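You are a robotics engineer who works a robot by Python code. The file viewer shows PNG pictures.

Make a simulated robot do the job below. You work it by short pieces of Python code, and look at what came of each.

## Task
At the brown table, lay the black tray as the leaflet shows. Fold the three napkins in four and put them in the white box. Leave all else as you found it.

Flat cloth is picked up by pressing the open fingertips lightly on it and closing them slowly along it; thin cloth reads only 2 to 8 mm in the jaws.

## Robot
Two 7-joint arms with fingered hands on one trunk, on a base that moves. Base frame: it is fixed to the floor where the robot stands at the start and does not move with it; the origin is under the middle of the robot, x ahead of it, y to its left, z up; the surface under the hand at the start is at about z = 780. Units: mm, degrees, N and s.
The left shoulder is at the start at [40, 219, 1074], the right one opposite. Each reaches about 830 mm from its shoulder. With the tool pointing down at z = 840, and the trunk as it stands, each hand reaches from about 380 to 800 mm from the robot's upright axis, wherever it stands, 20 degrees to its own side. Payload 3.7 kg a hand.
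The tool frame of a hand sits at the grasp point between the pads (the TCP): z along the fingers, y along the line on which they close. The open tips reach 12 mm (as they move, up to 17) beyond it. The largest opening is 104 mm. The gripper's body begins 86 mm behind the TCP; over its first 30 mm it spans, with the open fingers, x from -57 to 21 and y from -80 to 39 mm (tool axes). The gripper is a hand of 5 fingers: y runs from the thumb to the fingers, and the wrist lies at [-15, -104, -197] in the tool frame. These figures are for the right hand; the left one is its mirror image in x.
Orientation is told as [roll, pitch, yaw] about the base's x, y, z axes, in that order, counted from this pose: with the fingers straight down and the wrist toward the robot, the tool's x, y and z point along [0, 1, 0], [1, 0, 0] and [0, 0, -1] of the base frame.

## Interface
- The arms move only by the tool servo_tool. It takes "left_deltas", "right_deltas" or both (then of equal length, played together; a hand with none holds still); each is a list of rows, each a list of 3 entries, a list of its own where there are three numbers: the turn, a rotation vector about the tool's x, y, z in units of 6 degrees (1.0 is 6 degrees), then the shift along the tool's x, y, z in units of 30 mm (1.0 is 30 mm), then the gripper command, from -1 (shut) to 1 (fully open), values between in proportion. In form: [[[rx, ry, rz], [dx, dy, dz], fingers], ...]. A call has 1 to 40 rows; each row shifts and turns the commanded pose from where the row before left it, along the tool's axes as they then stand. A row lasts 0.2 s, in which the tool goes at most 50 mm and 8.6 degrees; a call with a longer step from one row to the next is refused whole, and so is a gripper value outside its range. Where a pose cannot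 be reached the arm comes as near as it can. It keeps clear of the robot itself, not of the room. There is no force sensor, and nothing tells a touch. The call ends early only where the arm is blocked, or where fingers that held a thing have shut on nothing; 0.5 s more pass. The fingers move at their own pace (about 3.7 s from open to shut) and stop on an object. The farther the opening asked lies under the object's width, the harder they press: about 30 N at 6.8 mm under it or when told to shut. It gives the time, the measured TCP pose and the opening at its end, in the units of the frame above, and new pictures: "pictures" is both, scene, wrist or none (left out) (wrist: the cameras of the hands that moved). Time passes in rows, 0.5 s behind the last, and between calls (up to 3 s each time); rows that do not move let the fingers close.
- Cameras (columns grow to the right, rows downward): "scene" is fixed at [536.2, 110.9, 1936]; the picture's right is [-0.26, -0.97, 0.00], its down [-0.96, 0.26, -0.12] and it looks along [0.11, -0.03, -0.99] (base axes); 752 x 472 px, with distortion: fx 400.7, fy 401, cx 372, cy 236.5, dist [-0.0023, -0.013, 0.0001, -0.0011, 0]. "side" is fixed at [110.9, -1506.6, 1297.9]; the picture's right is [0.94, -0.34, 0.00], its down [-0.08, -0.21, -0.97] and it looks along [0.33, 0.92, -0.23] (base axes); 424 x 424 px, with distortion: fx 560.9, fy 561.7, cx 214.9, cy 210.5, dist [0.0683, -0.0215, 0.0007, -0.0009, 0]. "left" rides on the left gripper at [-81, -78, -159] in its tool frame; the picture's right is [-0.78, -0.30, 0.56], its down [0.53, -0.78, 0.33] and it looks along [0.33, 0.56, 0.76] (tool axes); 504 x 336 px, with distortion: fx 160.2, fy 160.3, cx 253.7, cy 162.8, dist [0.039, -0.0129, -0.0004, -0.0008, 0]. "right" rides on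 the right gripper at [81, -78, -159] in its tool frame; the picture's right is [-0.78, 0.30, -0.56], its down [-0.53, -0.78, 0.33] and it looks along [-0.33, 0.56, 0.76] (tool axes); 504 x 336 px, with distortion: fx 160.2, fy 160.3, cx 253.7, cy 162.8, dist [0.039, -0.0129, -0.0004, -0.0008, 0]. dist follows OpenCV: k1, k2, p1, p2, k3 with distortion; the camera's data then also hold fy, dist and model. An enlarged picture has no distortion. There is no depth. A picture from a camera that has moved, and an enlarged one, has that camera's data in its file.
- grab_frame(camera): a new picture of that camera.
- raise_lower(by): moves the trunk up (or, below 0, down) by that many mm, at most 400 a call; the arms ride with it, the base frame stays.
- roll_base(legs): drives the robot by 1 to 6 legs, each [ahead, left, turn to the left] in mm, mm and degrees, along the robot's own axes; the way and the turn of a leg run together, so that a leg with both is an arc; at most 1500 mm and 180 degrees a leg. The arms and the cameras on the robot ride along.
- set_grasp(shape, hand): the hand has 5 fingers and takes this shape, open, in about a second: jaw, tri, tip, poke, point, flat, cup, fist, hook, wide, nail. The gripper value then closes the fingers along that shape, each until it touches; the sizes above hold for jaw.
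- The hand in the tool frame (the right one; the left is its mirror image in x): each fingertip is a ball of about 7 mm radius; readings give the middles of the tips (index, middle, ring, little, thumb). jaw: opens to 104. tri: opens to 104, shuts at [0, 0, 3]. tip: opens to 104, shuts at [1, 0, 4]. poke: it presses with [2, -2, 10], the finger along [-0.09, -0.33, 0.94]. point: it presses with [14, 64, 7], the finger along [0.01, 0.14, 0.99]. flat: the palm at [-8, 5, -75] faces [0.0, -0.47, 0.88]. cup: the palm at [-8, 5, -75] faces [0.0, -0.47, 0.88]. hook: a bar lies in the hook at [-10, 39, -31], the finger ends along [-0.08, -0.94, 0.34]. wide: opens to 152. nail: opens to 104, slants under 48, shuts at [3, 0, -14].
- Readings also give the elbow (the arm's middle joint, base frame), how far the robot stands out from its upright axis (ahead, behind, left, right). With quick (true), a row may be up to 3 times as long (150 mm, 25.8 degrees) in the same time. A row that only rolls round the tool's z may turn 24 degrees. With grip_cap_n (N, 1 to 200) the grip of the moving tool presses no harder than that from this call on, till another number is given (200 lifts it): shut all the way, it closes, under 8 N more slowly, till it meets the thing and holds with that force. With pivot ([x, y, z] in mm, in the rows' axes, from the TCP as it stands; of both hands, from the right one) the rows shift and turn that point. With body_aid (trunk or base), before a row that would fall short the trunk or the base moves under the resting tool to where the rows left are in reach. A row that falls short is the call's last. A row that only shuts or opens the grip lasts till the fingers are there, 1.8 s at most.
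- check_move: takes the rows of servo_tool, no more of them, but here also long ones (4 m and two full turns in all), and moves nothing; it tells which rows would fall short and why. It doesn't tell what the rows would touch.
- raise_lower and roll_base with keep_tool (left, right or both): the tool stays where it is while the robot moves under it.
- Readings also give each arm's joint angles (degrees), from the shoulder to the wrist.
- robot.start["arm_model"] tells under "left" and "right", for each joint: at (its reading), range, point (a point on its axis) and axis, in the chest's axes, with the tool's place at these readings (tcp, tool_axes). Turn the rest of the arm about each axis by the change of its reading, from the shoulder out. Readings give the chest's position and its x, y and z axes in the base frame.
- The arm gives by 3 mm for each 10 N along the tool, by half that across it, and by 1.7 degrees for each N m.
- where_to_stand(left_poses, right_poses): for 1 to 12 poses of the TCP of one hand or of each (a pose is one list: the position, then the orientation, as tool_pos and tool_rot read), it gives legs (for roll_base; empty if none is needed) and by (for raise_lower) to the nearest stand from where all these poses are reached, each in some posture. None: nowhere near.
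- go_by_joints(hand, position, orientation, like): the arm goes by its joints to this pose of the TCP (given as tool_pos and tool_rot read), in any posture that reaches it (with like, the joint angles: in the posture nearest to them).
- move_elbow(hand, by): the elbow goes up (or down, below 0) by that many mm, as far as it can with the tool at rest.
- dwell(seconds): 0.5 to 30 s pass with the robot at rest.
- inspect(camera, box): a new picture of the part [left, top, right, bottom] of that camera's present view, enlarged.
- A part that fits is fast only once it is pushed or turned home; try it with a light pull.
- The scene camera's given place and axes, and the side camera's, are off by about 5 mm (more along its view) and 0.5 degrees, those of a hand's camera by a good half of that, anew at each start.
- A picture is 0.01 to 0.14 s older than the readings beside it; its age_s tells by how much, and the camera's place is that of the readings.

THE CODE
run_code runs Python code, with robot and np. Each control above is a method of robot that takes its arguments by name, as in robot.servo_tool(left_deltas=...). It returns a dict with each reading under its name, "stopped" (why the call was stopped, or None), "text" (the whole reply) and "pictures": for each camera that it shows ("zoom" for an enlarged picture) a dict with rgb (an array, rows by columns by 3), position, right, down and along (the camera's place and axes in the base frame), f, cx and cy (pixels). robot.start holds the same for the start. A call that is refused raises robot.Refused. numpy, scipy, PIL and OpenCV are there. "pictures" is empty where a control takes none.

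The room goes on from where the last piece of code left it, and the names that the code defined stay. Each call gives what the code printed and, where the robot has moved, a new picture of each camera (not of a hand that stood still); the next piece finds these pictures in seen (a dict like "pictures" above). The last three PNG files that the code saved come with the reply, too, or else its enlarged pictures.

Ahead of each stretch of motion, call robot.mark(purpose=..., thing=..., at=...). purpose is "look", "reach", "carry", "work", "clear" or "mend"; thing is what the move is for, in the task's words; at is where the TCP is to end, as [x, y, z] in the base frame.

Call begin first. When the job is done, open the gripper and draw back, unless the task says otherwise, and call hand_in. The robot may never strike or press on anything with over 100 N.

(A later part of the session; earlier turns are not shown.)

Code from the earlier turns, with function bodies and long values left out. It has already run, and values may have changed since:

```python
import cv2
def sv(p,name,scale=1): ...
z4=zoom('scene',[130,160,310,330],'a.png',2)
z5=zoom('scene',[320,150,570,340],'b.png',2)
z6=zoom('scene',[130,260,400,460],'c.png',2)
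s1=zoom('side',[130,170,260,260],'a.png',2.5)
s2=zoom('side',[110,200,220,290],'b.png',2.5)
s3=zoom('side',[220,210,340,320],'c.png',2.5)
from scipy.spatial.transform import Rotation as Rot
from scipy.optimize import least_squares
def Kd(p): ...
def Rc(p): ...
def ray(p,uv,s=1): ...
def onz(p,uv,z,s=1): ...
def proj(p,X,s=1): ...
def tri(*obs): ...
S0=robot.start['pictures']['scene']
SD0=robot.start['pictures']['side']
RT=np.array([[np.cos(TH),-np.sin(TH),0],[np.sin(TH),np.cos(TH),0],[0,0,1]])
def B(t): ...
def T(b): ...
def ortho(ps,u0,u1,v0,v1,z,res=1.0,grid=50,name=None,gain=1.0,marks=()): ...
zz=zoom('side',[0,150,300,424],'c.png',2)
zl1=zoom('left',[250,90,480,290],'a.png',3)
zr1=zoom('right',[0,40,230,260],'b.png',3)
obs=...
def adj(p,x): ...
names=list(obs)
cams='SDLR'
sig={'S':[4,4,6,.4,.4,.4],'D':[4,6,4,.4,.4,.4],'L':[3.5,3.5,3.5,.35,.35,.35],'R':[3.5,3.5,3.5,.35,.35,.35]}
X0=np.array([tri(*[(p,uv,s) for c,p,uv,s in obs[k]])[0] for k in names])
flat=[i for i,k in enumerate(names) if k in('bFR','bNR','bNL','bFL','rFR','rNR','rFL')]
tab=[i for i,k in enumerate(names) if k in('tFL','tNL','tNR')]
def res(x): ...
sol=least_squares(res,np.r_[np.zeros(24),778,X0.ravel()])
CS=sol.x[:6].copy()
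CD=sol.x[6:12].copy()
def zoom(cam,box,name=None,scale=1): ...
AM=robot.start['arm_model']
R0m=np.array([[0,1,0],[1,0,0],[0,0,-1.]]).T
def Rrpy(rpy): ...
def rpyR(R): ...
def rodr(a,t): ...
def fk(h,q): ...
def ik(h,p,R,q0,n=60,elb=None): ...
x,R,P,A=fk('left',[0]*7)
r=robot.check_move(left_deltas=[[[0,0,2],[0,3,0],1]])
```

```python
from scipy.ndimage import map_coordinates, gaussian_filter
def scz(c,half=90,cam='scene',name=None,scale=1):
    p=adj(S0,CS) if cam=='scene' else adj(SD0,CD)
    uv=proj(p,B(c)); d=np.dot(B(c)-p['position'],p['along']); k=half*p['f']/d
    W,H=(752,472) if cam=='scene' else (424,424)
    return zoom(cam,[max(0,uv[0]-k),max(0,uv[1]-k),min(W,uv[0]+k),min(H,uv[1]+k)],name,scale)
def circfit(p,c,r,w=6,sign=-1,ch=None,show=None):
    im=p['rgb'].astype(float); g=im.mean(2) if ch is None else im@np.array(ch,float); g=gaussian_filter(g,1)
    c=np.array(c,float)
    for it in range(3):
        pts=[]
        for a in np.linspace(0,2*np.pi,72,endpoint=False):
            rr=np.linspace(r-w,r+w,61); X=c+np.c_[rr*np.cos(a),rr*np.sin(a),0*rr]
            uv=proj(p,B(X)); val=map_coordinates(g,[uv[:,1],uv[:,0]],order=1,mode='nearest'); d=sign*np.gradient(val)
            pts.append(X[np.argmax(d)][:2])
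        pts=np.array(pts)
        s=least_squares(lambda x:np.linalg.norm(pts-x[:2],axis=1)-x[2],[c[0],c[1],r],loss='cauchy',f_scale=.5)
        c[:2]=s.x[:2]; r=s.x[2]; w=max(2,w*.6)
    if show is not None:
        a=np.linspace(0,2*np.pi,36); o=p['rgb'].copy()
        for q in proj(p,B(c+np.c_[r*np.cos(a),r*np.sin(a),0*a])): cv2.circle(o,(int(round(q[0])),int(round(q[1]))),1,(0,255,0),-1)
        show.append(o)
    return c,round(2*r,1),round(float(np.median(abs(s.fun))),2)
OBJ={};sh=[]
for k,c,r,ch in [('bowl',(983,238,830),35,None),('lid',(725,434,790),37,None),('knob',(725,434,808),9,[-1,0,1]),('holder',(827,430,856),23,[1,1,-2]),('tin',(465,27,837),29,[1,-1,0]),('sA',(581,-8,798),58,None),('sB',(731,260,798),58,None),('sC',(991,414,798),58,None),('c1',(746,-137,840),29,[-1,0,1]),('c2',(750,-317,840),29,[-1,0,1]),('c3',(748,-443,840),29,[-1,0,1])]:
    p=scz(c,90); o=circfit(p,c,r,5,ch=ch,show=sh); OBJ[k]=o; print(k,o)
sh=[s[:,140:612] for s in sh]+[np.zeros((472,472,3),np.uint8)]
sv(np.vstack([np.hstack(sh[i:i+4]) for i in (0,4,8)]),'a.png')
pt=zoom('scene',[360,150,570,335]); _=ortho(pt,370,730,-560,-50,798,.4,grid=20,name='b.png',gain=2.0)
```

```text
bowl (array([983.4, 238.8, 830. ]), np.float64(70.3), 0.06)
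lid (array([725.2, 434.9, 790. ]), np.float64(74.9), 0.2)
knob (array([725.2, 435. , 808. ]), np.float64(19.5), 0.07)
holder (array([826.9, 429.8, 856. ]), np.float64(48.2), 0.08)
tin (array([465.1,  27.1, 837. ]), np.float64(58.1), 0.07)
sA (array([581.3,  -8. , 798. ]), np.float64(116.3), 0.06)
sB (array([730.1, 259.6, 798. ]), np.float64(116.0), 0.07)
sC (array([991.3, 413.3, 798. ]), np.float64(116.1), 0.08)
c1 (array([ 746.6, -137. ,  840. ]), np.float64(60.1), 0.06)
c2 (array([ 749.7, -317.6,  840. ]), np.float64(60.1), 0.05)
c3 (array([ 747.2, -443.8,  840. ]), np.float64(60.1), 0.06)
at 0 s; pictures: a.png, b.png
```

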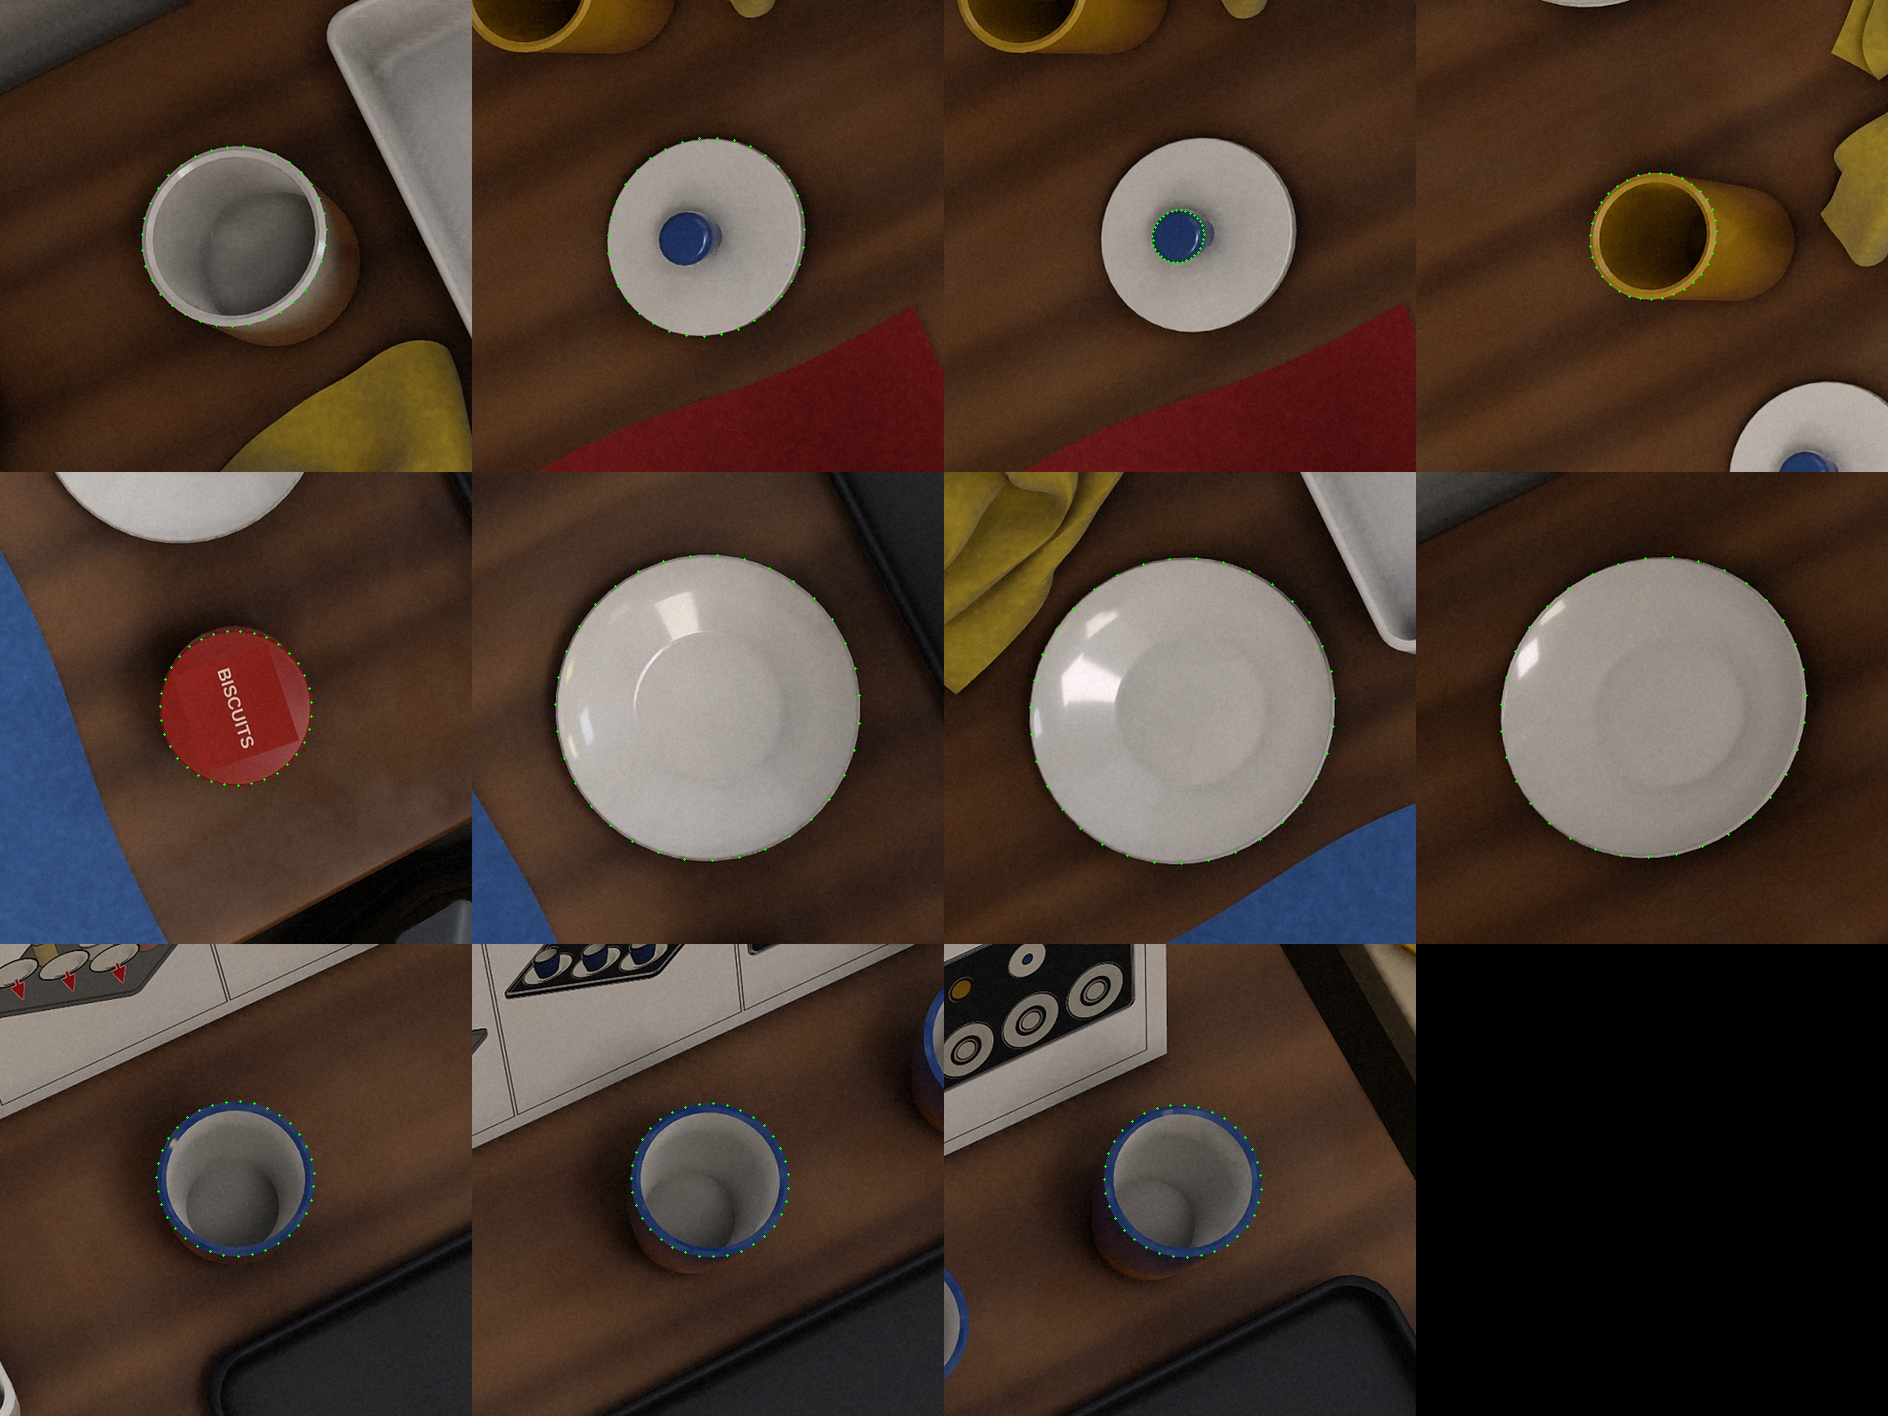

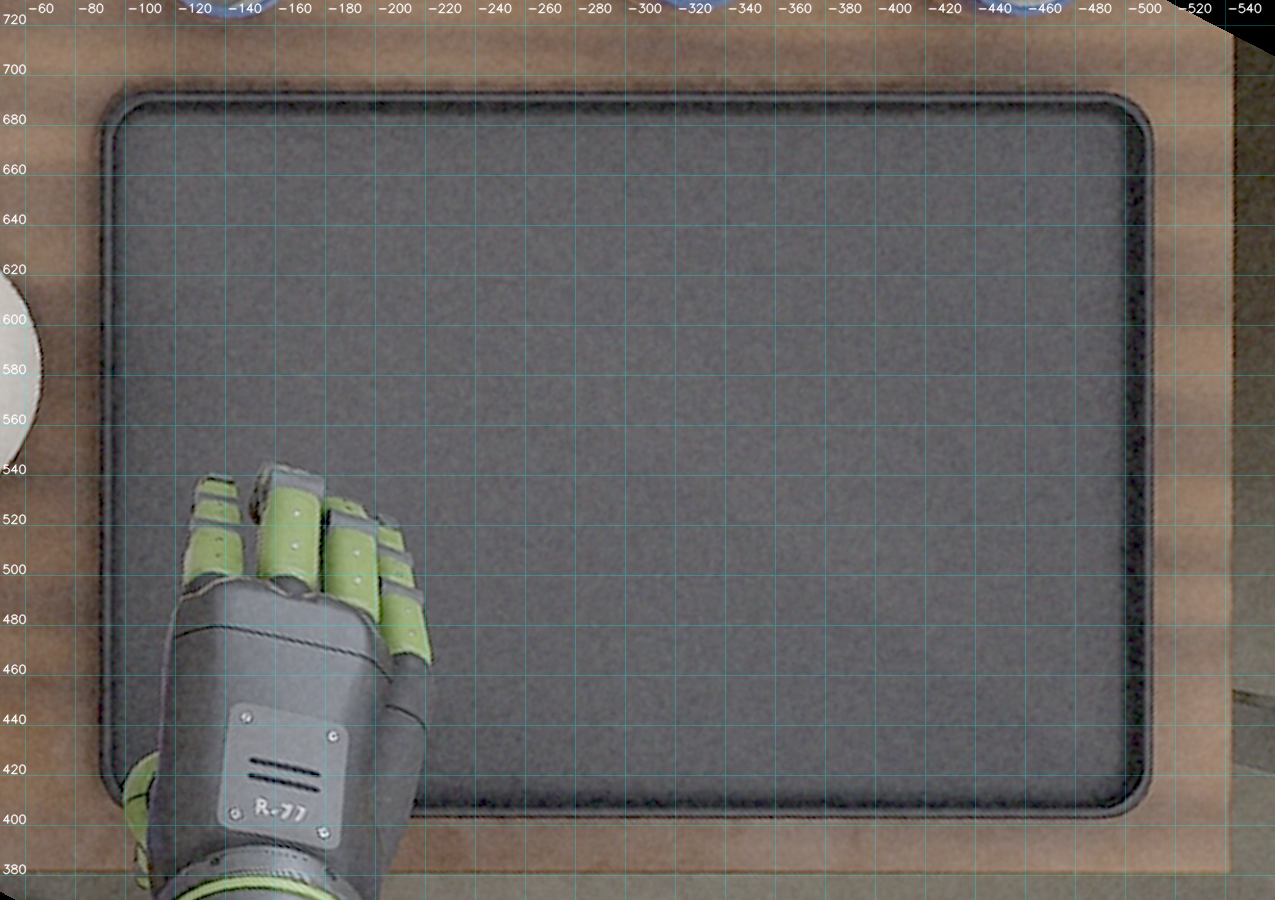

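```python
import time
SA=adj(S0,CS)
def RTool(psi,pitch=0,roll=0): # in table axes; pitch>0: fingers lean forward
    return Rot.from_euler('z',psi,degrees=True).as_matrix()@Rot.from_euler('y',-pitch,degrees=True).as_matrix()@Rot.from_euler('x',roll,degrees=True).as_matrix()@R0m
def Rz(a): return Rot.from_euler('z',a,degrees=True).as_matrix()
def tochest(st,p,R):
    M=Rz(st[2]); return M.T@(np.array(p,float)-[st[0],st[1],st[3]]),M.T@R
seeds={'left':[[41,76,-5,115,77,-95,26],[105,18,-79,100,-110,97,-101],[60,30,-60,80,90,-60,60],[60,40,-30,70,60,-70,20],[80,10,-80,60,90,-60,80],[30,50,-20,100,60,-80,20],[90,0,-70,50,80,-50,60]]}
seeds['right']=seeds['left']
def boxd(P):
    lo=np.array([-120,-160,-190]);hi=np.array([105,160,330]); return np.linalg.norm(np.maximum(0,np.maximum(lo-P,P-hi)),axis=-1)
def quality(h,q,st):
    x,R,P,A=fk(h,q); rg=np.array(AM[h]['range']); jm=np.minimum(q-rg[:,0],rg[:,1]-q).min()
    pts=np.array([P[1]+(P[3]-P[1])*t for t in (.5,.75,1)]+[P[3]+(P[5]-P[3])*t for t in (.25,.5,.75,1)]+[P[6],x+R@[0,-40,-100],x,x+R@[-81 if h=='left' else 81,-78,-159]])
    return jm,boxd(pts).min(),P[3][2]+st[3]
def best(h,st,p,R,sd=None):
    pc,Rc_=tochest(st,p,R); out=None
    for s in (sd or seeds[h]):
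        q,e,P=ik(h,pc,Rc_,s,40)
        if e<1:
            jm,cl,ez=quality(h,q,st); sc=min(jm,(cl-50)/2,(ez-880)/3)
            if out is None or sc>out[0]: out=(round(sc,1),q.round(),round(cl),round(ez))
    return out
for hh in ('left','right'): print(fk(hh,[60,30,-60,80,90,-60,60])[0],rpyR(fk(hh,[60,30,-60,80,90,-60,60])[1]))
t0=time.time()
for st in [(240,60,0,1074),(230,20,-20,1074),(200,0,-30,1074),(230,60,-30,1074),(240,0,-15,1074)]:
    print(st)
    for nm,h,p,ps in [('bowl','left',(983,238,815),(0,20)),('sC','left',(991,413,795),(0,20,40)),('lid','left',(725,435,804),(0,30)),('bowlP','left',(617,-301,820),(-30,-60)),('sP1','left',(479,-171,800),(-40,-60)),('sP2','left',(479,-301,800),(-45,-70)),('tin','right',(465,27,820),(45,80)),('sA','right',(581,-8,795),(20,50)),('sP3','right',(479,-431,800),(-40,0,40)),('cP1','right',(479,-171,830),(30,60)),('c3','right',(747,-444,830),(0,-20))]:
        print('  ',nm,[(a,best(h,st,p,RTool(a))) for a in ps])
print(time.time()-t0)
```

```text
44., -82.,  81.]), 91, 1025)), (-60, (np.float64(23.1), array([  83.,    0.,  -93.,   84., -125.,   61., -127.]), 103, 1038))]
   sP1 [(-40, (np.float64(19.6), array([  91.,   -0., -107.,  124.,   45.,  -88.,  111.]), 93, 1074)), (-60, (np.float64(16.2), array([ 69.,  11., -91., 127.,  35., -87.,  73.]), 82, 964))]
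   sP2 [(-45, (np.float64(9.6), array([ 76., -13., -94.,  95.,  39., -87.,  85.]), 81, 998)), (-70, (np.float64(16.6), array([ 74.,  -6., -91.,  98.,  43., -72.,  58.]), 89, 988))]
   tin [(45, (np.float64(-21.5), array([ 82.,  10., -99., 137.,  43., -73.,  68.]), 7, 1029)), (80, (np.float64(-1.4), array([  80.,   17.,  -94.,  128., -111.,   55., -165.]), 47, 1017))]
   sA [(20, (np.float64(23.9), array([  83.,   11., -101.,  120.,   41.,  -72.,   78.]), 122, 1033)), (50, (np.float64(28.4), array([ 78.,  18., -95., 116.,  56., -56.,  35.]), 132, 1009))]
   sP3 [(-40, (np.float64(9.9), array([  78.,   83.,  -96.,  134., -141.,   71.,  -97.]), 217, 1059)), (0, (np.float64(18.6), array([  0.,  93., -19., 125.,  66., -39.,  25.]), 220, 1082)), (40, (np.float64(34.6), array([ 39.,  85., -51., 109., 109., -53., -47.]), 218, 1047))]
   cP1 [(30, None), (60, (np.float64(7.1), array([ 71.,  58., -80., 137.,  80., -56.,  -3.]), 101, 1017))]
   c3 [(0, (np.float64(53.6), array([ 82.,  43., -85.,  70.,  79., -51.,   9.]), 171, 1041)), (-20, (np.float64(54.9), array([ 83.,  42., -87.,  76.,  62., -57.,  41.]), 170, 1045))]
(200, 0, -30, 1074)
   bowl [(0, (np.float64(57.1), array([ 81.,  68., -90.,  61.,  73., -48.,  31.]), 200, 1055)), (20, (np.float64(55.6), array([ 81.,  64., -88.,  62.,  59., -59.,  58.]), 196, 1051))]
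   sC [(0, (np.float64(16.8), array([ 67.,  62., -53.,  19.,  84., -50., -21.]), 194, 1023)), (20, (np.float64(32.1), array([ 74.,  68., -84.,  34.,  81., -45.,  22.]), 200, 1040)), (40, (np.float64(31.4), array([ 79.,  64., -93.,  33.,  70., -52.,  51.]), 196, 1045))]
   lid [(0, (np.float64(25.2), array([ 46., 122., -87., 105.,  86., -16.,  26.]), 197, 1180)), (30, (np.float64(27.7), array([ 48., 119., -84., 113.,  50., -40.,  85.]), 200, 1168))]
   bowlP [(-30, (np.float64(32.3), array([  86.,    9.,  -95.,   92., -132.,   81.,  -92.]), 117, 1050)), (-60, (np.float64(39.6), array([ 85.,  17., -94.,  94.,  54., -61.,  57.]), 129, 1047))]
   sP1 [(-40, (np.float64(11.0), array([  83.,   17., -103.,  133., -140.,   96.,  -72.]), 122, 1033)), (-60, (np.float64(9.2), array([  82.,   25., -102.,  135.,   37.,  -80.,   86.]), 114, 1032))]
   sP2 [(-45, (np.float64(24.5), array([ 75.,   2., -92., 106.,  38., -91.,  88.]), 102, 994)), (-70, (np.float64(31.8), array([ 84.,   9., -99., 108.,  47., -66.,  70.]), 116, 1040))]
   tin [(45, (np.float64(-18.7), array([ 54.,  -1., -79., 124.,  40., -88.,  34.]), 13, 889)), (80, (np.float64(5.7), array([ 76.,   3., -91., 114.,  77., -57.,   0.]), 61, 1000))]
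   sA [(20, (np.float64(21.6), array([ 72.,  -1., -91., 105.,  41., -74.,  59.]), 96, 977)), (50, (np.float64(25.4), array([ 78.,   2., -94.,  99.,  65., -53.,  22.]), 106, 1008))]
   sP3 [(-40, (np.float64(20.0), array([  80.,   60.,  -95.,  124., -139.,   75.,  -97.]), 194, 1042)), (0, (np.float64(26.9), array([ 58.,  66., -67., 117.,  63., -55.,  22.]), 203, 1003)), (40, (np.float64(43.3), array([ 66.,  63., -74., 101., 102., -57., -41.]), 198, 1015))]
   cP1 [(30, (np.float64(10.5), array([  80.,   38.,  -91.,  134., -124.,   61., -138.]), 113, 1028)), (60, (np.float64(20.7), array([ 62.,  36., -68., 123.,  79., -69.,  -9.]), 141, 953))]
   c3 [(0, (np.float64(40.3), array([ 83.,  17., -83.,  46.,  83., -52.,  -2.]), 132, 1037)), (-20, (np.float64(40.5), array([ 86.,  17., -93.,  53.,  70., -52.,  33.]), 132, 1053))]
(230, 60, -30, 1074)
   bowl [(0, (np.float64(56.9), array([ 79.,  68., -87.,  74.,  62., -54.,  46.]), 200, 1051)), (20, (np.float64(49.3), array([ 87.,  64., -98.,  74.,  56., -64.,  72.]), 195, 1064))]
   sC [(0, (np.float64(53.9), array([ 72.,  77., -84.,  56.,  86., -42.,  12.]), 210, 1050)), (20, (np.float64(57.3), array([ 75.,  76., -88.,  61.,  66., -49.,  47.]), 209, 1052)), (40, (np.float64(53.6), array([ 78.,  71., -90.,  59.,  57., -61.,  70.]), 204, 1050))]
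   lid [(0, (np.float64(22.7), array([ 51., 124., -88., 120.,  55., -23.,  57.]), 194, 1179)), (30, (np.float64(18.1), array([  84.,  120., -103.,  126., -136.,   63.,  -99.]), 199, 1087))]
   bowlP [(-30, (np.float64(20.4), array([ 81.,  -3., -90.,  79.,  45., -84.,  84.]), 98, 1027)), (-60, (np.float64(28.5), array([  84.,    6.,  -92.,   84., -126.,   63., -123.]), 111, 1039))]
   sP1 [(-40, (np.float64(22.2), array([  92.,    2., -107.,  122.,   48.,  -89.,  116.]), 107, 1079)), (-60, (np.float64(19.3), array([ 71.,  13., -91., 125.,  35., -90.,  79.]), 116, 972))]
   sP2 [(-45, (np.float64(13.3), array([ 77., -10., -93.,  92.,  40., -88.,  88.]), 87, 1004)), (-70, (np.float64(20.5), array([ 75.,  -3., -90.,  95.,  43., -72.,  62.]), 95, 994))]
   tin [(45, (np.float64(-16.7), array([ 39.,   7., -67., 135.,  38., -97.,  21.]), 17, 833)), (80, (np.float64(7.8), array([ 62.,  14., -78., 124.,  74., -71.,  -7.]), 66, 932))]
   sA [(20, (np.float64(27.9), array([  80.,   10.,  -98.,  116., -136.,   67., -115.]), 119, 1020)), (50, (np.float64(34.4), array([ 76.,  15., -92., 110.,  65., -54.,  19.]), 125, 1001))]
   sP3 [(-40, (np.float64(22.8), array([  79.,   70.,  -93.,  121., -136.,   66., -107.]), 207, 1048)), (0, (np.float64(32.5), array([ 71.,  75., -83., 111.,  76., -45.,   9.]), 212, 1044)), (40, (np.float64(46.4), array([ 64.,  68., -70.,  94., 109., -62., -54.]), 204, 1019))]
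   cP1 [(30, (np.float64(7.1), array([  78.,   53.,  -89.,  137., -118.,   56., -151.]), 117, 1033)), (60, (np.float64(18.1), array([ 57.,  48., -62., 126.,  86., -70., -20.]), 145, 959))]
   c3 [(0, (np.float64(42.2), array([ 82.,  23., -80.,  44.,  87., -53., -12.]), 141, 1034)), (-20, (np.float64(46.7), array([ 85.,  25., -90.,  54.,  73., -51.,  25.]), 143, 1049))]
(240, 0, -15, 1074)
   bowl [(0, (np.float64(56.1), array([ 83.,  49., -90.,  59.,  70., -50.,  33.]), 175, 1048)), (20, (np.float64(54.0), array([ 83.,  45., -90.,  59.,  57., -61.,  60.]), 170, 1048))]
   sC [(0, (np.float64(23.6), array([ 77.,  49., -79.,  26.,  93., -47., -12.]), 176, 1030)), (20, (np.float64(34.4), array([ 78.,  51., -83.,  36.,  72., -48.,  27.]), 179, 1032)), (40, (np.float64(32.2), array([  80.,   47.,  -89.,   34., -118.,   56., -126.]), 172, 1036))]
   lid [(0, (np.float64(35.1), array([ 46., 107., -72., 109.,  72., -29.,  34.]), 211, 1133)), (30, (np.float64(28.7), array([ 50., 103., -71., 115.,  49., -54.,  80.]), 214, 1113))]
   bowlP [(-30, (np.float64(12.9), array([ 80., -10., -91.,  83.,  44., -83.,  81.]), 88, 1023)), (-60, (np.float64(20.4), array([  83.,   -3.,  -93.,   86., -125.,   61., -128.]), 99, 1038))]
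   sP1 [(-40, (np.float64(7.6), array([  84.,   -1., -103.,  126., -138.,   92.,  -75.]), 65, 1039)), (-60, (np.float64(3.8), array([  87.,    6., -105.,  128.,   40.,  -75.,   88.]), 58, 1056))]
   sP2 [(-45, (np.float64(7.4), array([ 64., -16., -88.,  98.,  29., -94.,  75.]), 69, 944)), (-70, (np.float64(14.2), array([ 73.,  -9., -92., 100.,  43., -72.,  57.]), 85, 984))]
   tin [(45, (np.float64(-25.0), array([ 51.,   8., -80., 139.,  32., -98.,  50.]), 0, 878)), (80, (np.float64(-9.3), array([ 79.,  16., -95., 132.,  63., -57.,  25.]), 31, 1015))]
   sA [(20, (np.float64(20.7), array([  81.,   12., -100.,  123., -141.,   78.,  -97.]), 116, 1024)), (50, (np.float64(24.0), array([  79.,   20.,  -96.,  120., -129.,   58., -136.]), 120, 1013))]
   sP3 [(-40, None), (0, (np.float64(11.2), array([  73.,  100.,  -93.,  133., -120.,   40., -151.]), 196, 1083)), (40, (np.float64(26.5), array([  3., 104., -29., 118., 126., -33., -57.]), 216, 1141))]
   cP1 [(30, None), (60, None)]
   c3 [(0, (np.float64(55.7), array([ 82.,  53., -87.,  82.,  75., -51.,  18.]), 186, 1047)), (-20, (np.float64(55.8), array([ 83.,  52., -88.,  87.,  59., -59.,  49.]), 183, 1049))]
3.2164041996002197
at 0 s; pictures: none, as the robot has not moved
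```

```python
import time
ST=dict(robot.start); CMD={}; GR={'left':1.0,'right':1.0}; WMAX={'left':104.,'right':104.}
def upd(r):
    for k,v in r.items():
        if k!='pictures': ST[k]=v
    if r.get('stopped'): print('STOPPED',r['stopped'])
    return r
def meas(h): return T(ST[h+'_tool_pos']), RT.T@Rrpy(ST[h+'_tool_rot'])
def stand():
    x,y,a=ST['robot x, y, heading']; t=T([x,y,0]); return (t[0],t[1],a-12.2,ST['chest position'][2])
def tips(h):
    p,R=meas(h); return p+np.array(ST[h+'_fingertips'])@R.T
def ang(R):
    e=Rot.from_matrix(R@R0m.T).as_euler('xyz',degrees=True); return np.array([e[2],-e[1],e[0]])
def rep(*hs):
    for h in hs or ('left','right'):
        p,R=meas(h); c=CMD.get(h,(p,R))
        print(h,'at',p,'psi,pitch,roll',ang(R),'cmd-meas',c[0]-p,'w',ST[h+'_grip_width'],'q',np.round(ST[h+'_joint angles']).astype(int).tolist(),'elbow',T(ST[h+'_elbow']).round())
    print('t',ST['t'],'stand',np.array(stand()))
def probe(h,d):
    r=robot.check_move(**{h+'_deltas':[[[0,0,0],[float(x)/30 for x in d],GR[h]]]})
    k=[k for k in r if 'fingertips' in k]
    return (T(np.array(r[k[0]],float)).mean(0) if k else None),r['text']
t0=time.time()
for d in ([0,0,0],[100,0,0],[1500,0,0],[0,1500,0]):
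    print(probe('right',d),time.time()-t0)
print(tips('right').mean(0),meas('right'))
```

```text
(array([ 503.8, -129.4, 1030. ]), 'every row is in reach\nright fingertips at the last pose, as now bent (base frame): [[543.0, 1.0, 1025.0], [544.0, -16.0, 1024.0], [544.0, -33.0, 1028.0], [542.0, -48.0, 1047.0], [426.0, -4.0, 1026.0]]') 0.059000253677368164
(array([ 525.9,  -31.9, 1030. ]), 'every row is in reach\nright fingertips at the last pose, as now bent (base frame): [[544.0, 101.0, 1025.0], [545.0, 84.0, 1024.0], [545.0, 67.0, 1028.0], [543.0, 52.0, 1047.0], [427.0, 96.0, 1026.0]]') 0.11881566047668457
(array([ 829.6, 1334.8, 1025. ]), "right hand would fall short: row 1 (row 1: the arm would meet the robot's body; short by 1284.0 mm and 0.0 degrees; no clear posture reaches the last pose from here; with body_aid the robot looks for a place from which the rows are in reach)\nright fingertips at the last pose, as now bent (base frame): [[552.0, 1501.0, 1020.0], [553.0, 1484.0, 1019.0], [553.0, 1467.0, 1023.0], [551.0, 1452.0, 1042.0], [435.0, 1496.0, 1021.0]]") 0.6366891860961914
(array([1968.2, -454.4, 1029. ]), 'right hand would fall short: row 1 (row 1: the arm is stretched; short by 1283.0 mm and 0.0 degrees; no clear posture reaches the last pose from here; with body_aid the robot looks for a place from which the rows are in reach)\nright fingertips at the last pose, as now bent (base frame): [[2043.0, -7.0, 1024.0], [2044.0, -24.0, 1023.0], [2044.0, -41.0, 1027.0], [2042.0, -56.0, 1046.0], [1926.0, -13.0, 1025.0]]') 1.1504216194152832
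[ 505.7 -128.6 1029.2] (array([ 474.8, -106. , 1027.2]), array([[ 0.2,  1. , -0. ],
       [ 1. , -0.2, -0. ],
       [-0. , -0. , -1. ]]))
at 0 s; pictures: scene, side
```

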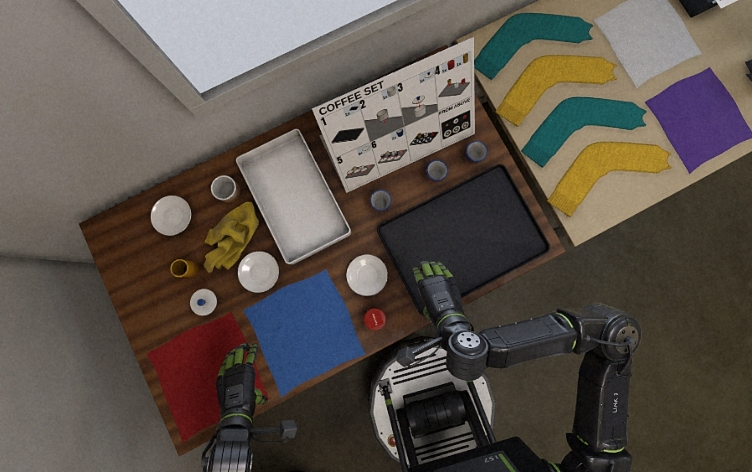

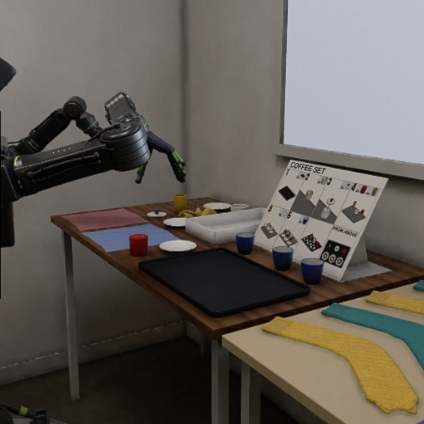

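```python
print('leaflet',[T(tri((SA,a,1),(adj(SD0,CD),b,1))[0]) for a,b in [((312,107),(290,160)),((473,37),(388,178)),((475,134),(340,281))]],T(onz(SA,(346,192),780)))
def sync(h):
    o=probe(h,[0,0,0])[0]; ex=(probe(h,[1500,0,0])[0]-o)/1500; ey=(probe(h,[0,1500,0])[0]-o)/1500
    U,_,Vt=np.linalg.svd(np.c_[ex,ey,np.cross(ex,ey)]); R=U@Vt
    CMD[h]=(o-R@np.array(ST[h+'_fingertips']).mean(0),R)
def gval(h,w): return float(np.clip(2*w/WMAX[h]-1,-1,1))
def W(p=None,psi=None,pitch=None,roll=None,w=None,v=200,t=0): return dict(p=p,psi=psi,pitch=pitch,roll=roll,w=w,v=v,t=t)
def traj(h,wps,sm=.6,wv=36.):
    p,R=CMD[h]; cur=np.r_[p,ang(R),GR[h]]; ts=[0];xs=[cur.copy()]
    for w in wps:
        n=cur.copy()
        if w['p'] is not None: n[:3]=[c if x is None else x for x,c in zip(w['p'],cur[:3])]
        for i,k in enumerate(('psi','pitch','roll')):
            if w[k] is not None: n[3+i]=w[k]
        if w['w'] is not None: n[6]=gval(h,w['w'])
        da=np.degrees(Rot.from_matrix(RTool(*n[3:6])@RTool(*cur[3:6]).T).magnitude())
        dt=max(np.linalg.norm(n[:3]-cur[:3])/w['v'],da/wv,w['t'],1e-3)
        ts.append(ts[-1]+dt);xs.append(n);cur=n
    ts=np.array(ts);xs=np.array(xs); Tt=ts[-1]+sm; n=max(1,int(np.ceil(Tt/.2-1e-6))); out=[]
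    for k in range(1,n+1):
        tt=k*Tt/n-np.linspace(0,sm,21)
        out.append([np.interp(tt,ts,xs[:,i]).mean() for i in range(7)])
    return np.array(out)
def rows(h,tr):
    p,R=CMD[h]; out=[]
    for x in tr:
        Rn=RTool(*x[3:6]); rv=np.degrees(Rot.from_matrix(R.T@Rn).as_rotvec())/6; d=R.T@(x[:3]-p)/30
        out.append([rv.tolist(),d.tolist(),float(np.clip(x[6],-1,1))]); p,R=x[:3],Rn
    return out
def simq(h,tr):
    st=stand(); q=np.array(ST[h+'_joint angles'],float); worst=[1e9]*3; e_=0
    for x in tr:
        q,e,P=ik(h,*tochest(st,x[:3],RTool(*x[3:6])),q); worst=np.minimum(worst,quality(h,q,st)); e_=max(e_,e)
    return q.round(),np.array(worst),round(e_,1)
def play(trs,check=True,dry=False,pictures='none',**kw):
    n=max(len(t) for t in trs.values())
    trs={h:np.vstack([t,np.repeat(t[-1:],n-len(t),0)]) for h,t in trs.items()}
    nc=int(np.ceil(n/40)); cuts=np.linspace(0,n,nc+1).round().astype(int); r=None
    if dry:
        for h in trs: print(h,n,'rows; sim',simq(h,trs[h]))
        k=int(np.ceil(n/40)); idx=sorted(set(list(range(k-1,n,k))+[n-1]))[-40:]
        print(robot.check_move(**{h+'_deltas':rows(h,t[idx]) for h,t in trs.items()})['text'].split('fingertips')[0]); return
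    for a,b in zip(cuts[:-1],cuts[1:]):
        args={h+'_deltas':rows(h,t[a:b]) for h,t in trs.items()}
        if check:
            c=robot.check_move(**args)
            if 'fall short' in c['text']: raise RuntimeError(c['text'])
        r=upd(robot.servo_tool(pictures=pictures,**args,**kw))
        for h,t in trs.items(): CMD[h]=(t[b-1,:3].copy(),RTool(*t[b-1,3:6])); GR[h]=float(t[b-1,6])
        if r.get('stopped'):
            print(r['text'])
            for h in trs: sync(h)
            raise RuntimeError('stopped')
    return r
def go(left=None,right=None,sm=.6,**kw):
    return play({h:traj(h,w,sm) for h,w in (('left',left),('right',right)) if w},**kw)
def mark(purpose,thing,at): robot.mark(purpose=purpose,thing=thing,at=[float(round(x,1)) for x in B(at)])
def shape(h,s):
    r=upd(robot.set_grasp(shape=s,hand=h)); GR[h]=1.0; WMAX[h]=152. if s=='wide' else 104.; return r
def grip(w,cap=None,n=1):
    args={}
    for h,x in w.items(): GR[h]=gval(h,x); args[h+'_deltas']=[[[0,0,0],[0,0,0],GR[h]]]*n
    if cap: args['grip_cap_n']=cap
    return upd(robot.servo_tool(pictures='none',**args))
def tcpfor(h,c,psi,dx=2.5): # TCP so that a round thing at c sits between index and middle finger
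    return np.array(c,float)+RTool(psi)@[dx if h=='right' else -dx,0,0]
for h in ('left','right'): sync(h)
rep()
g=tcpfor('right',(465.1,27.1,815),25)
mark('reach','red biscuit tin',g)
r=shape('right','tri'); print(r['right_fingertips'])
w=[W((g[0],g[1],905),25,0,0,w=90),W((g[0],g[1],870),v=100)]
go(right=w,dry=True)
go(right=w); rep('right'); print(ST['right_fingertips'])
```

```text
leaflet [array([ 973.7,  -69.7, 1046.6]), array([ 957.8, -488.9, 1048. ]), array([ 805.3, -485.8,  787.9])] [825.6 -64.8 780. ]
left at [ 493.1  307.7 1012.6] psi,pitch,roll [-12.2   0.5  -0.1] cmd-meas [-1.3 -0.5  1.1] w 103.7 q [41, 76, -5, 115, 77, -95, 26] elbow [ 215.  493. 1029.]
right at [ 474.8 -106.  1027.2] psi,pitch,roll [-12.5  -0.1  -0.3] cmd-meas [-1.8 -0.8  0.8] w 103.7 q [105, 18, -79, 100, -110, 97, -102] elbow [ 265. -365. 1156.]
t 0.0 stand [   1.4   -1.   -12.4 1073.3]
[[8.1, 58.0, 3.1], [-9.7, 58.9, 4.2], [-24.4, -8.4, -50.0], [-36.3, -8.6, -56.4], [-0.9, -59.0, 1.8]]
right 10 rows; sim (array([  88.,    7.,  -89.,   98., -123.,   70., -121.]), array([  18.6,  115.9, 1062. ]), np.float64(0.2))
every row is in reach
right 
right at [464.3  29.5 869.9] psi,pitch,roll [24.9 -0.2  0.1] cmd-meas [-0.3 -0.2  0.1] w 89.6 q [88, 8, -89, 99, -123, 70, -121] elbow [ 298. -313. 1065.]
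t 4.2 stand [   1.4   -1.   -12.4 1073.3]
[[8.0, 52.4, 4.4], [-10.2, 50.5, 3.8], [-24.9, -6.9, -54.8], [-37.3, -8.6, -62.5], [0.9, -53.3, 2.2]]
at 4 s; pictures: scene, right, side
```

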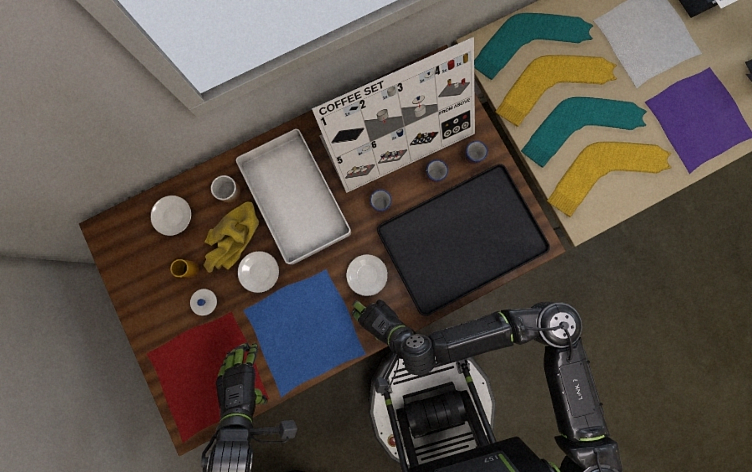

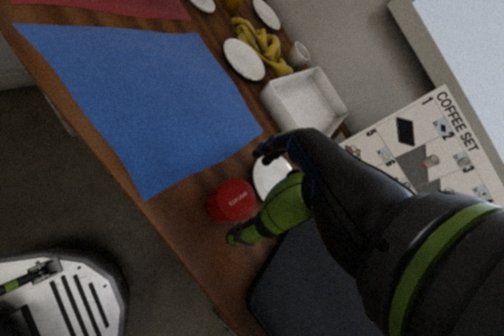

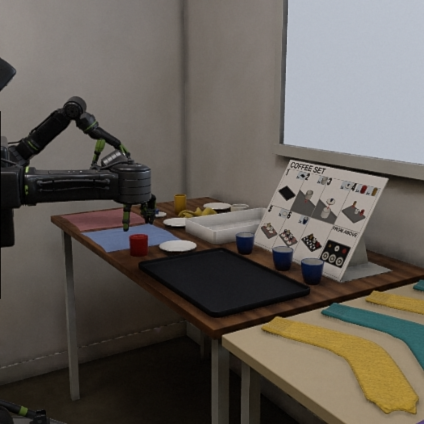

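```python
def camz(cam,c,half=80):
    if cam in('scene','side'): return scz(c,half,cam)
    p=robot.grab_frame(camera=cam)['pictures'][cam]
    uv=proj(p,B(c)); d=np.dot(B(c)-p['position'],p['along']); k=half*p['f']/d
    return zoom(cam,[max(0,uv[0]-k),max(0,uv[1]-k),min(504,uv[0]+k),min(336,uv[1]+k)])
def draw(p,pts=(),circles=(),s=2,gain=1.3,balls=()):
    im=cv2.resize((255*(p['rgb']/255.)**(1/gain)).astype(np.uint8),None,fx=s,fy=s,interpolation=cv2.INTER_CUBIC)
    for X in pts:
        q=proj(p,B(X),s); cv2.drawMarker(im,(int(q[0]),int(q[1])),(255,0,255),cv2.MARKER_CROSS,10,1)
    for X in balls:
        q=proj(p,B(X),s); d=np.dot(B(X)-p['position'],p['along']); cv2.circle(im,(int(q[0]),int(q[1])),int(7*p['f']*s/d),(0,255,255),1,cv2.LINE_AA)
    for c,r in circles:
        a=np.linspace(0,2*np.pi,48)
        for q in proj(p,B(np.array(c)+np.c_[r*np.cos(a),r*np.sin(a),0*a]),s): cv2.circle(im,(int(q[0]),int(q[1])),1,(0,255,0),-1)
    return im
def hcat(ims,name):
    H=max(i.shape[0] for i in ims); sv(np.hstack([np.pad(i,((0,H-i.shape[0]),(0,4),(0,0))) for i in ims]),name)
def look(h,c,circles=(),half=90,name='a.png',pts=()):
    a=camz(h,c,half); b=camz('side',c,half*1.2)
    hcat([draw(a,pts,circles,balls=tips(h)),draw(b,pts,circles,balls=tips(h))],name); return a,b
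a,b=look('right',(465,27,860),[((465.1,27.1,837),29)])
print(circfit(a,(465,27,837),29,5,ch=[1,-1,0]))
```

```text
(array([462.9,  28.7, 837. ]), np.float64(57.4), 0.23)
at 4 s; pictures: a.png
```

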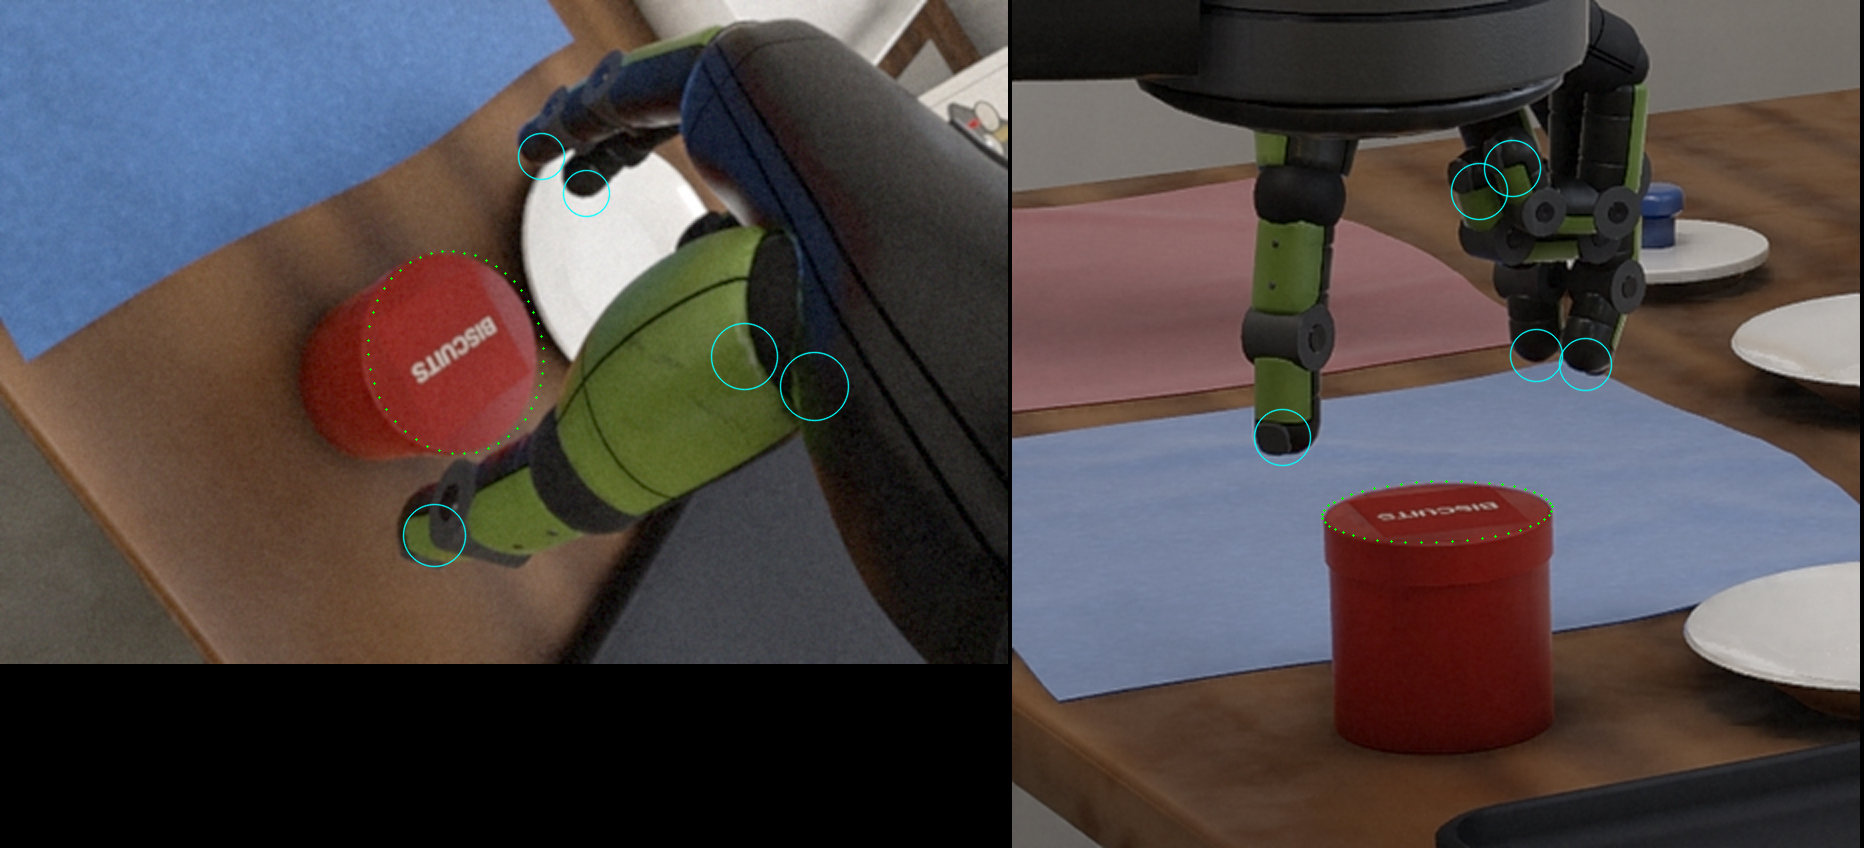

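```python
def tcpfor(h,c,psi,dx=1.0): return np.array(c,float)+RTool(psi)@[dx if h=='right' else -dx,0,0]
g=tcpfor('right',(464.3,27.6,815),25)
mark('reach','red biscuit tin',g)
go(right=[W(g,w=76,v=70)],sm=.4)
grip({'right':0},cap=14); rep('right'); print(ST['right_fingertips'])
a,b=look('right',(465,27,830),[((465.1,27.1,837),29)])
```

```text
right at [464.8  28.7 815.4] psi,pitch,roll [24.9 -0.2  0.1] cmd-meas [-0.9 -0.2 -0.4] w 48.1 q [83, 8, -94, 98, -129, 66, -119] elbow [ 296. -313. 1035.]
t 7.6 stand [   1.4   -1.   -12.4 1073.3]
[[8.7, 29.1, 4.0], [-8.9, 31.3, 3.8], [-24.5, -7.2, -61.3], [-36.0, -7.0, -66.6], [-0.6, -34.7, 2.8]]
at 8 s; pictures: scene, right, side, a.png
```

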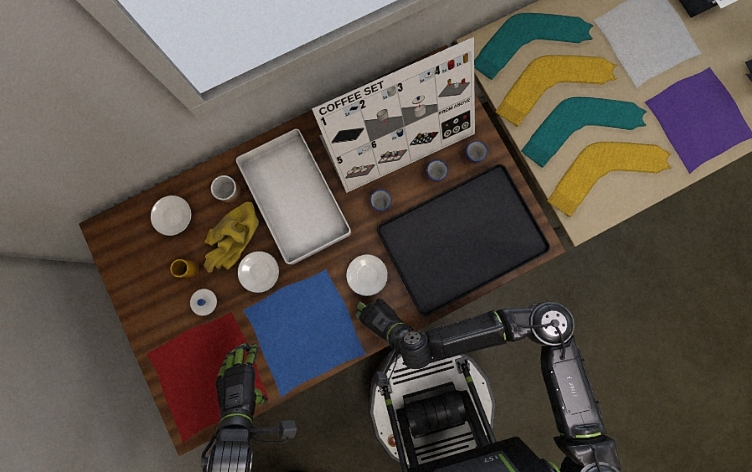

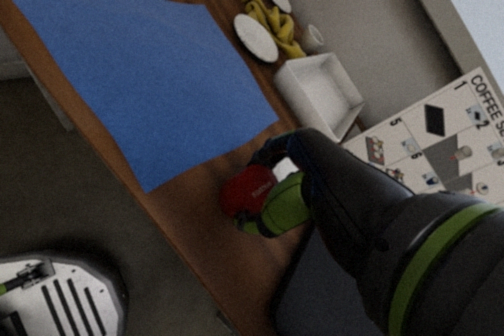

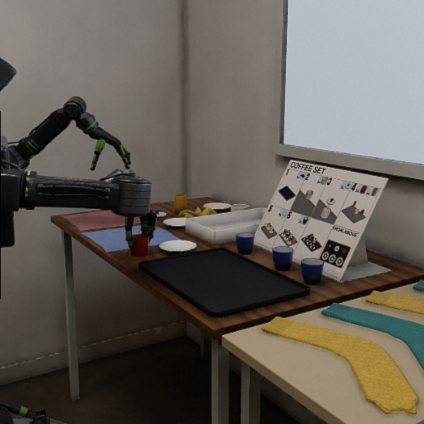

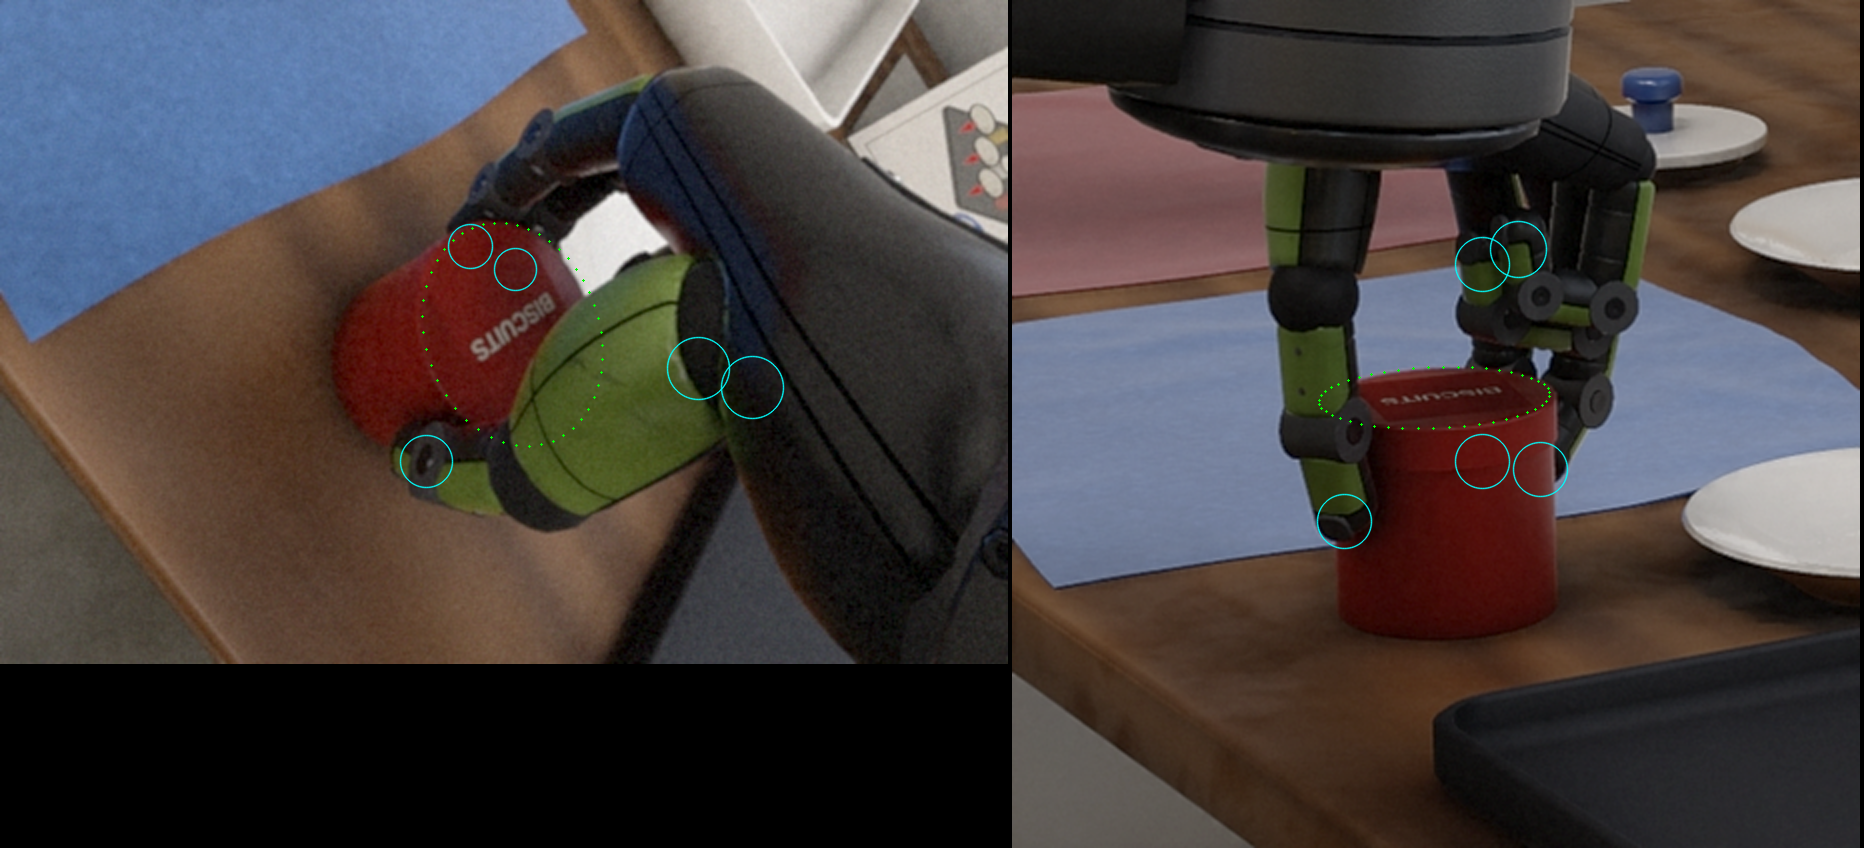

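```python
def inhand(h,c): p,R=meas(h); return R.T@(np.array(c,float)-p)
TINOFF=inhand('right',(465.5,27,780)); print(TINOFF)
def leg(st):
    s=stand(); d=Rz(s[2]).T@np.array([st[0]-s[0],st[1]-s[1],0]); a=st[2]-s[2]
    return d,a
S1=(200,10,-30,1074)
pc,Rc_=tochest(S1,(560,-570,920),RTool(-15)); s=stand(); park=Rz(s[2])@pc+[s[0],s[1],s[3]]; ppsi=-15-S1[2]+s[2]; print(park,ppsi)
mark('carry','red biscuit tin',park)
w=[W((None,None,905),v=130),W(park,ppsi,v=220)]
go(right=w,dry=True); go(right=w); rep('right')
d,a=leg(S1); print(d,a)
```

```text
[-1.9  0.1 35.4]
[ 519.9 -445.   919.3] 2.6000000000000014
right 18 rows; sim (array([  90.,   56.,  -82.,   81.,  -98.,   62., -168.]), array([   4. ,  115.1, 1036.2]), np.float64(0.2))
every row is in reach
right 
right at [ 520.8 -444.6  919.8] psi,pitch,roll [ 2.6 -0.  -0.2] cmd-meas [-0.9 -0.4 -0.5] w 47.5 q [88, 56, -79, 81, -100, 63, -168] elbow [ 129. -510. 1072.]
t 12.3 stand [   1.4   -1.   -12.4 1073.2]
[191.6  53.4   0. ] -17.6
at 12 s; pictures: scene, right, side
```

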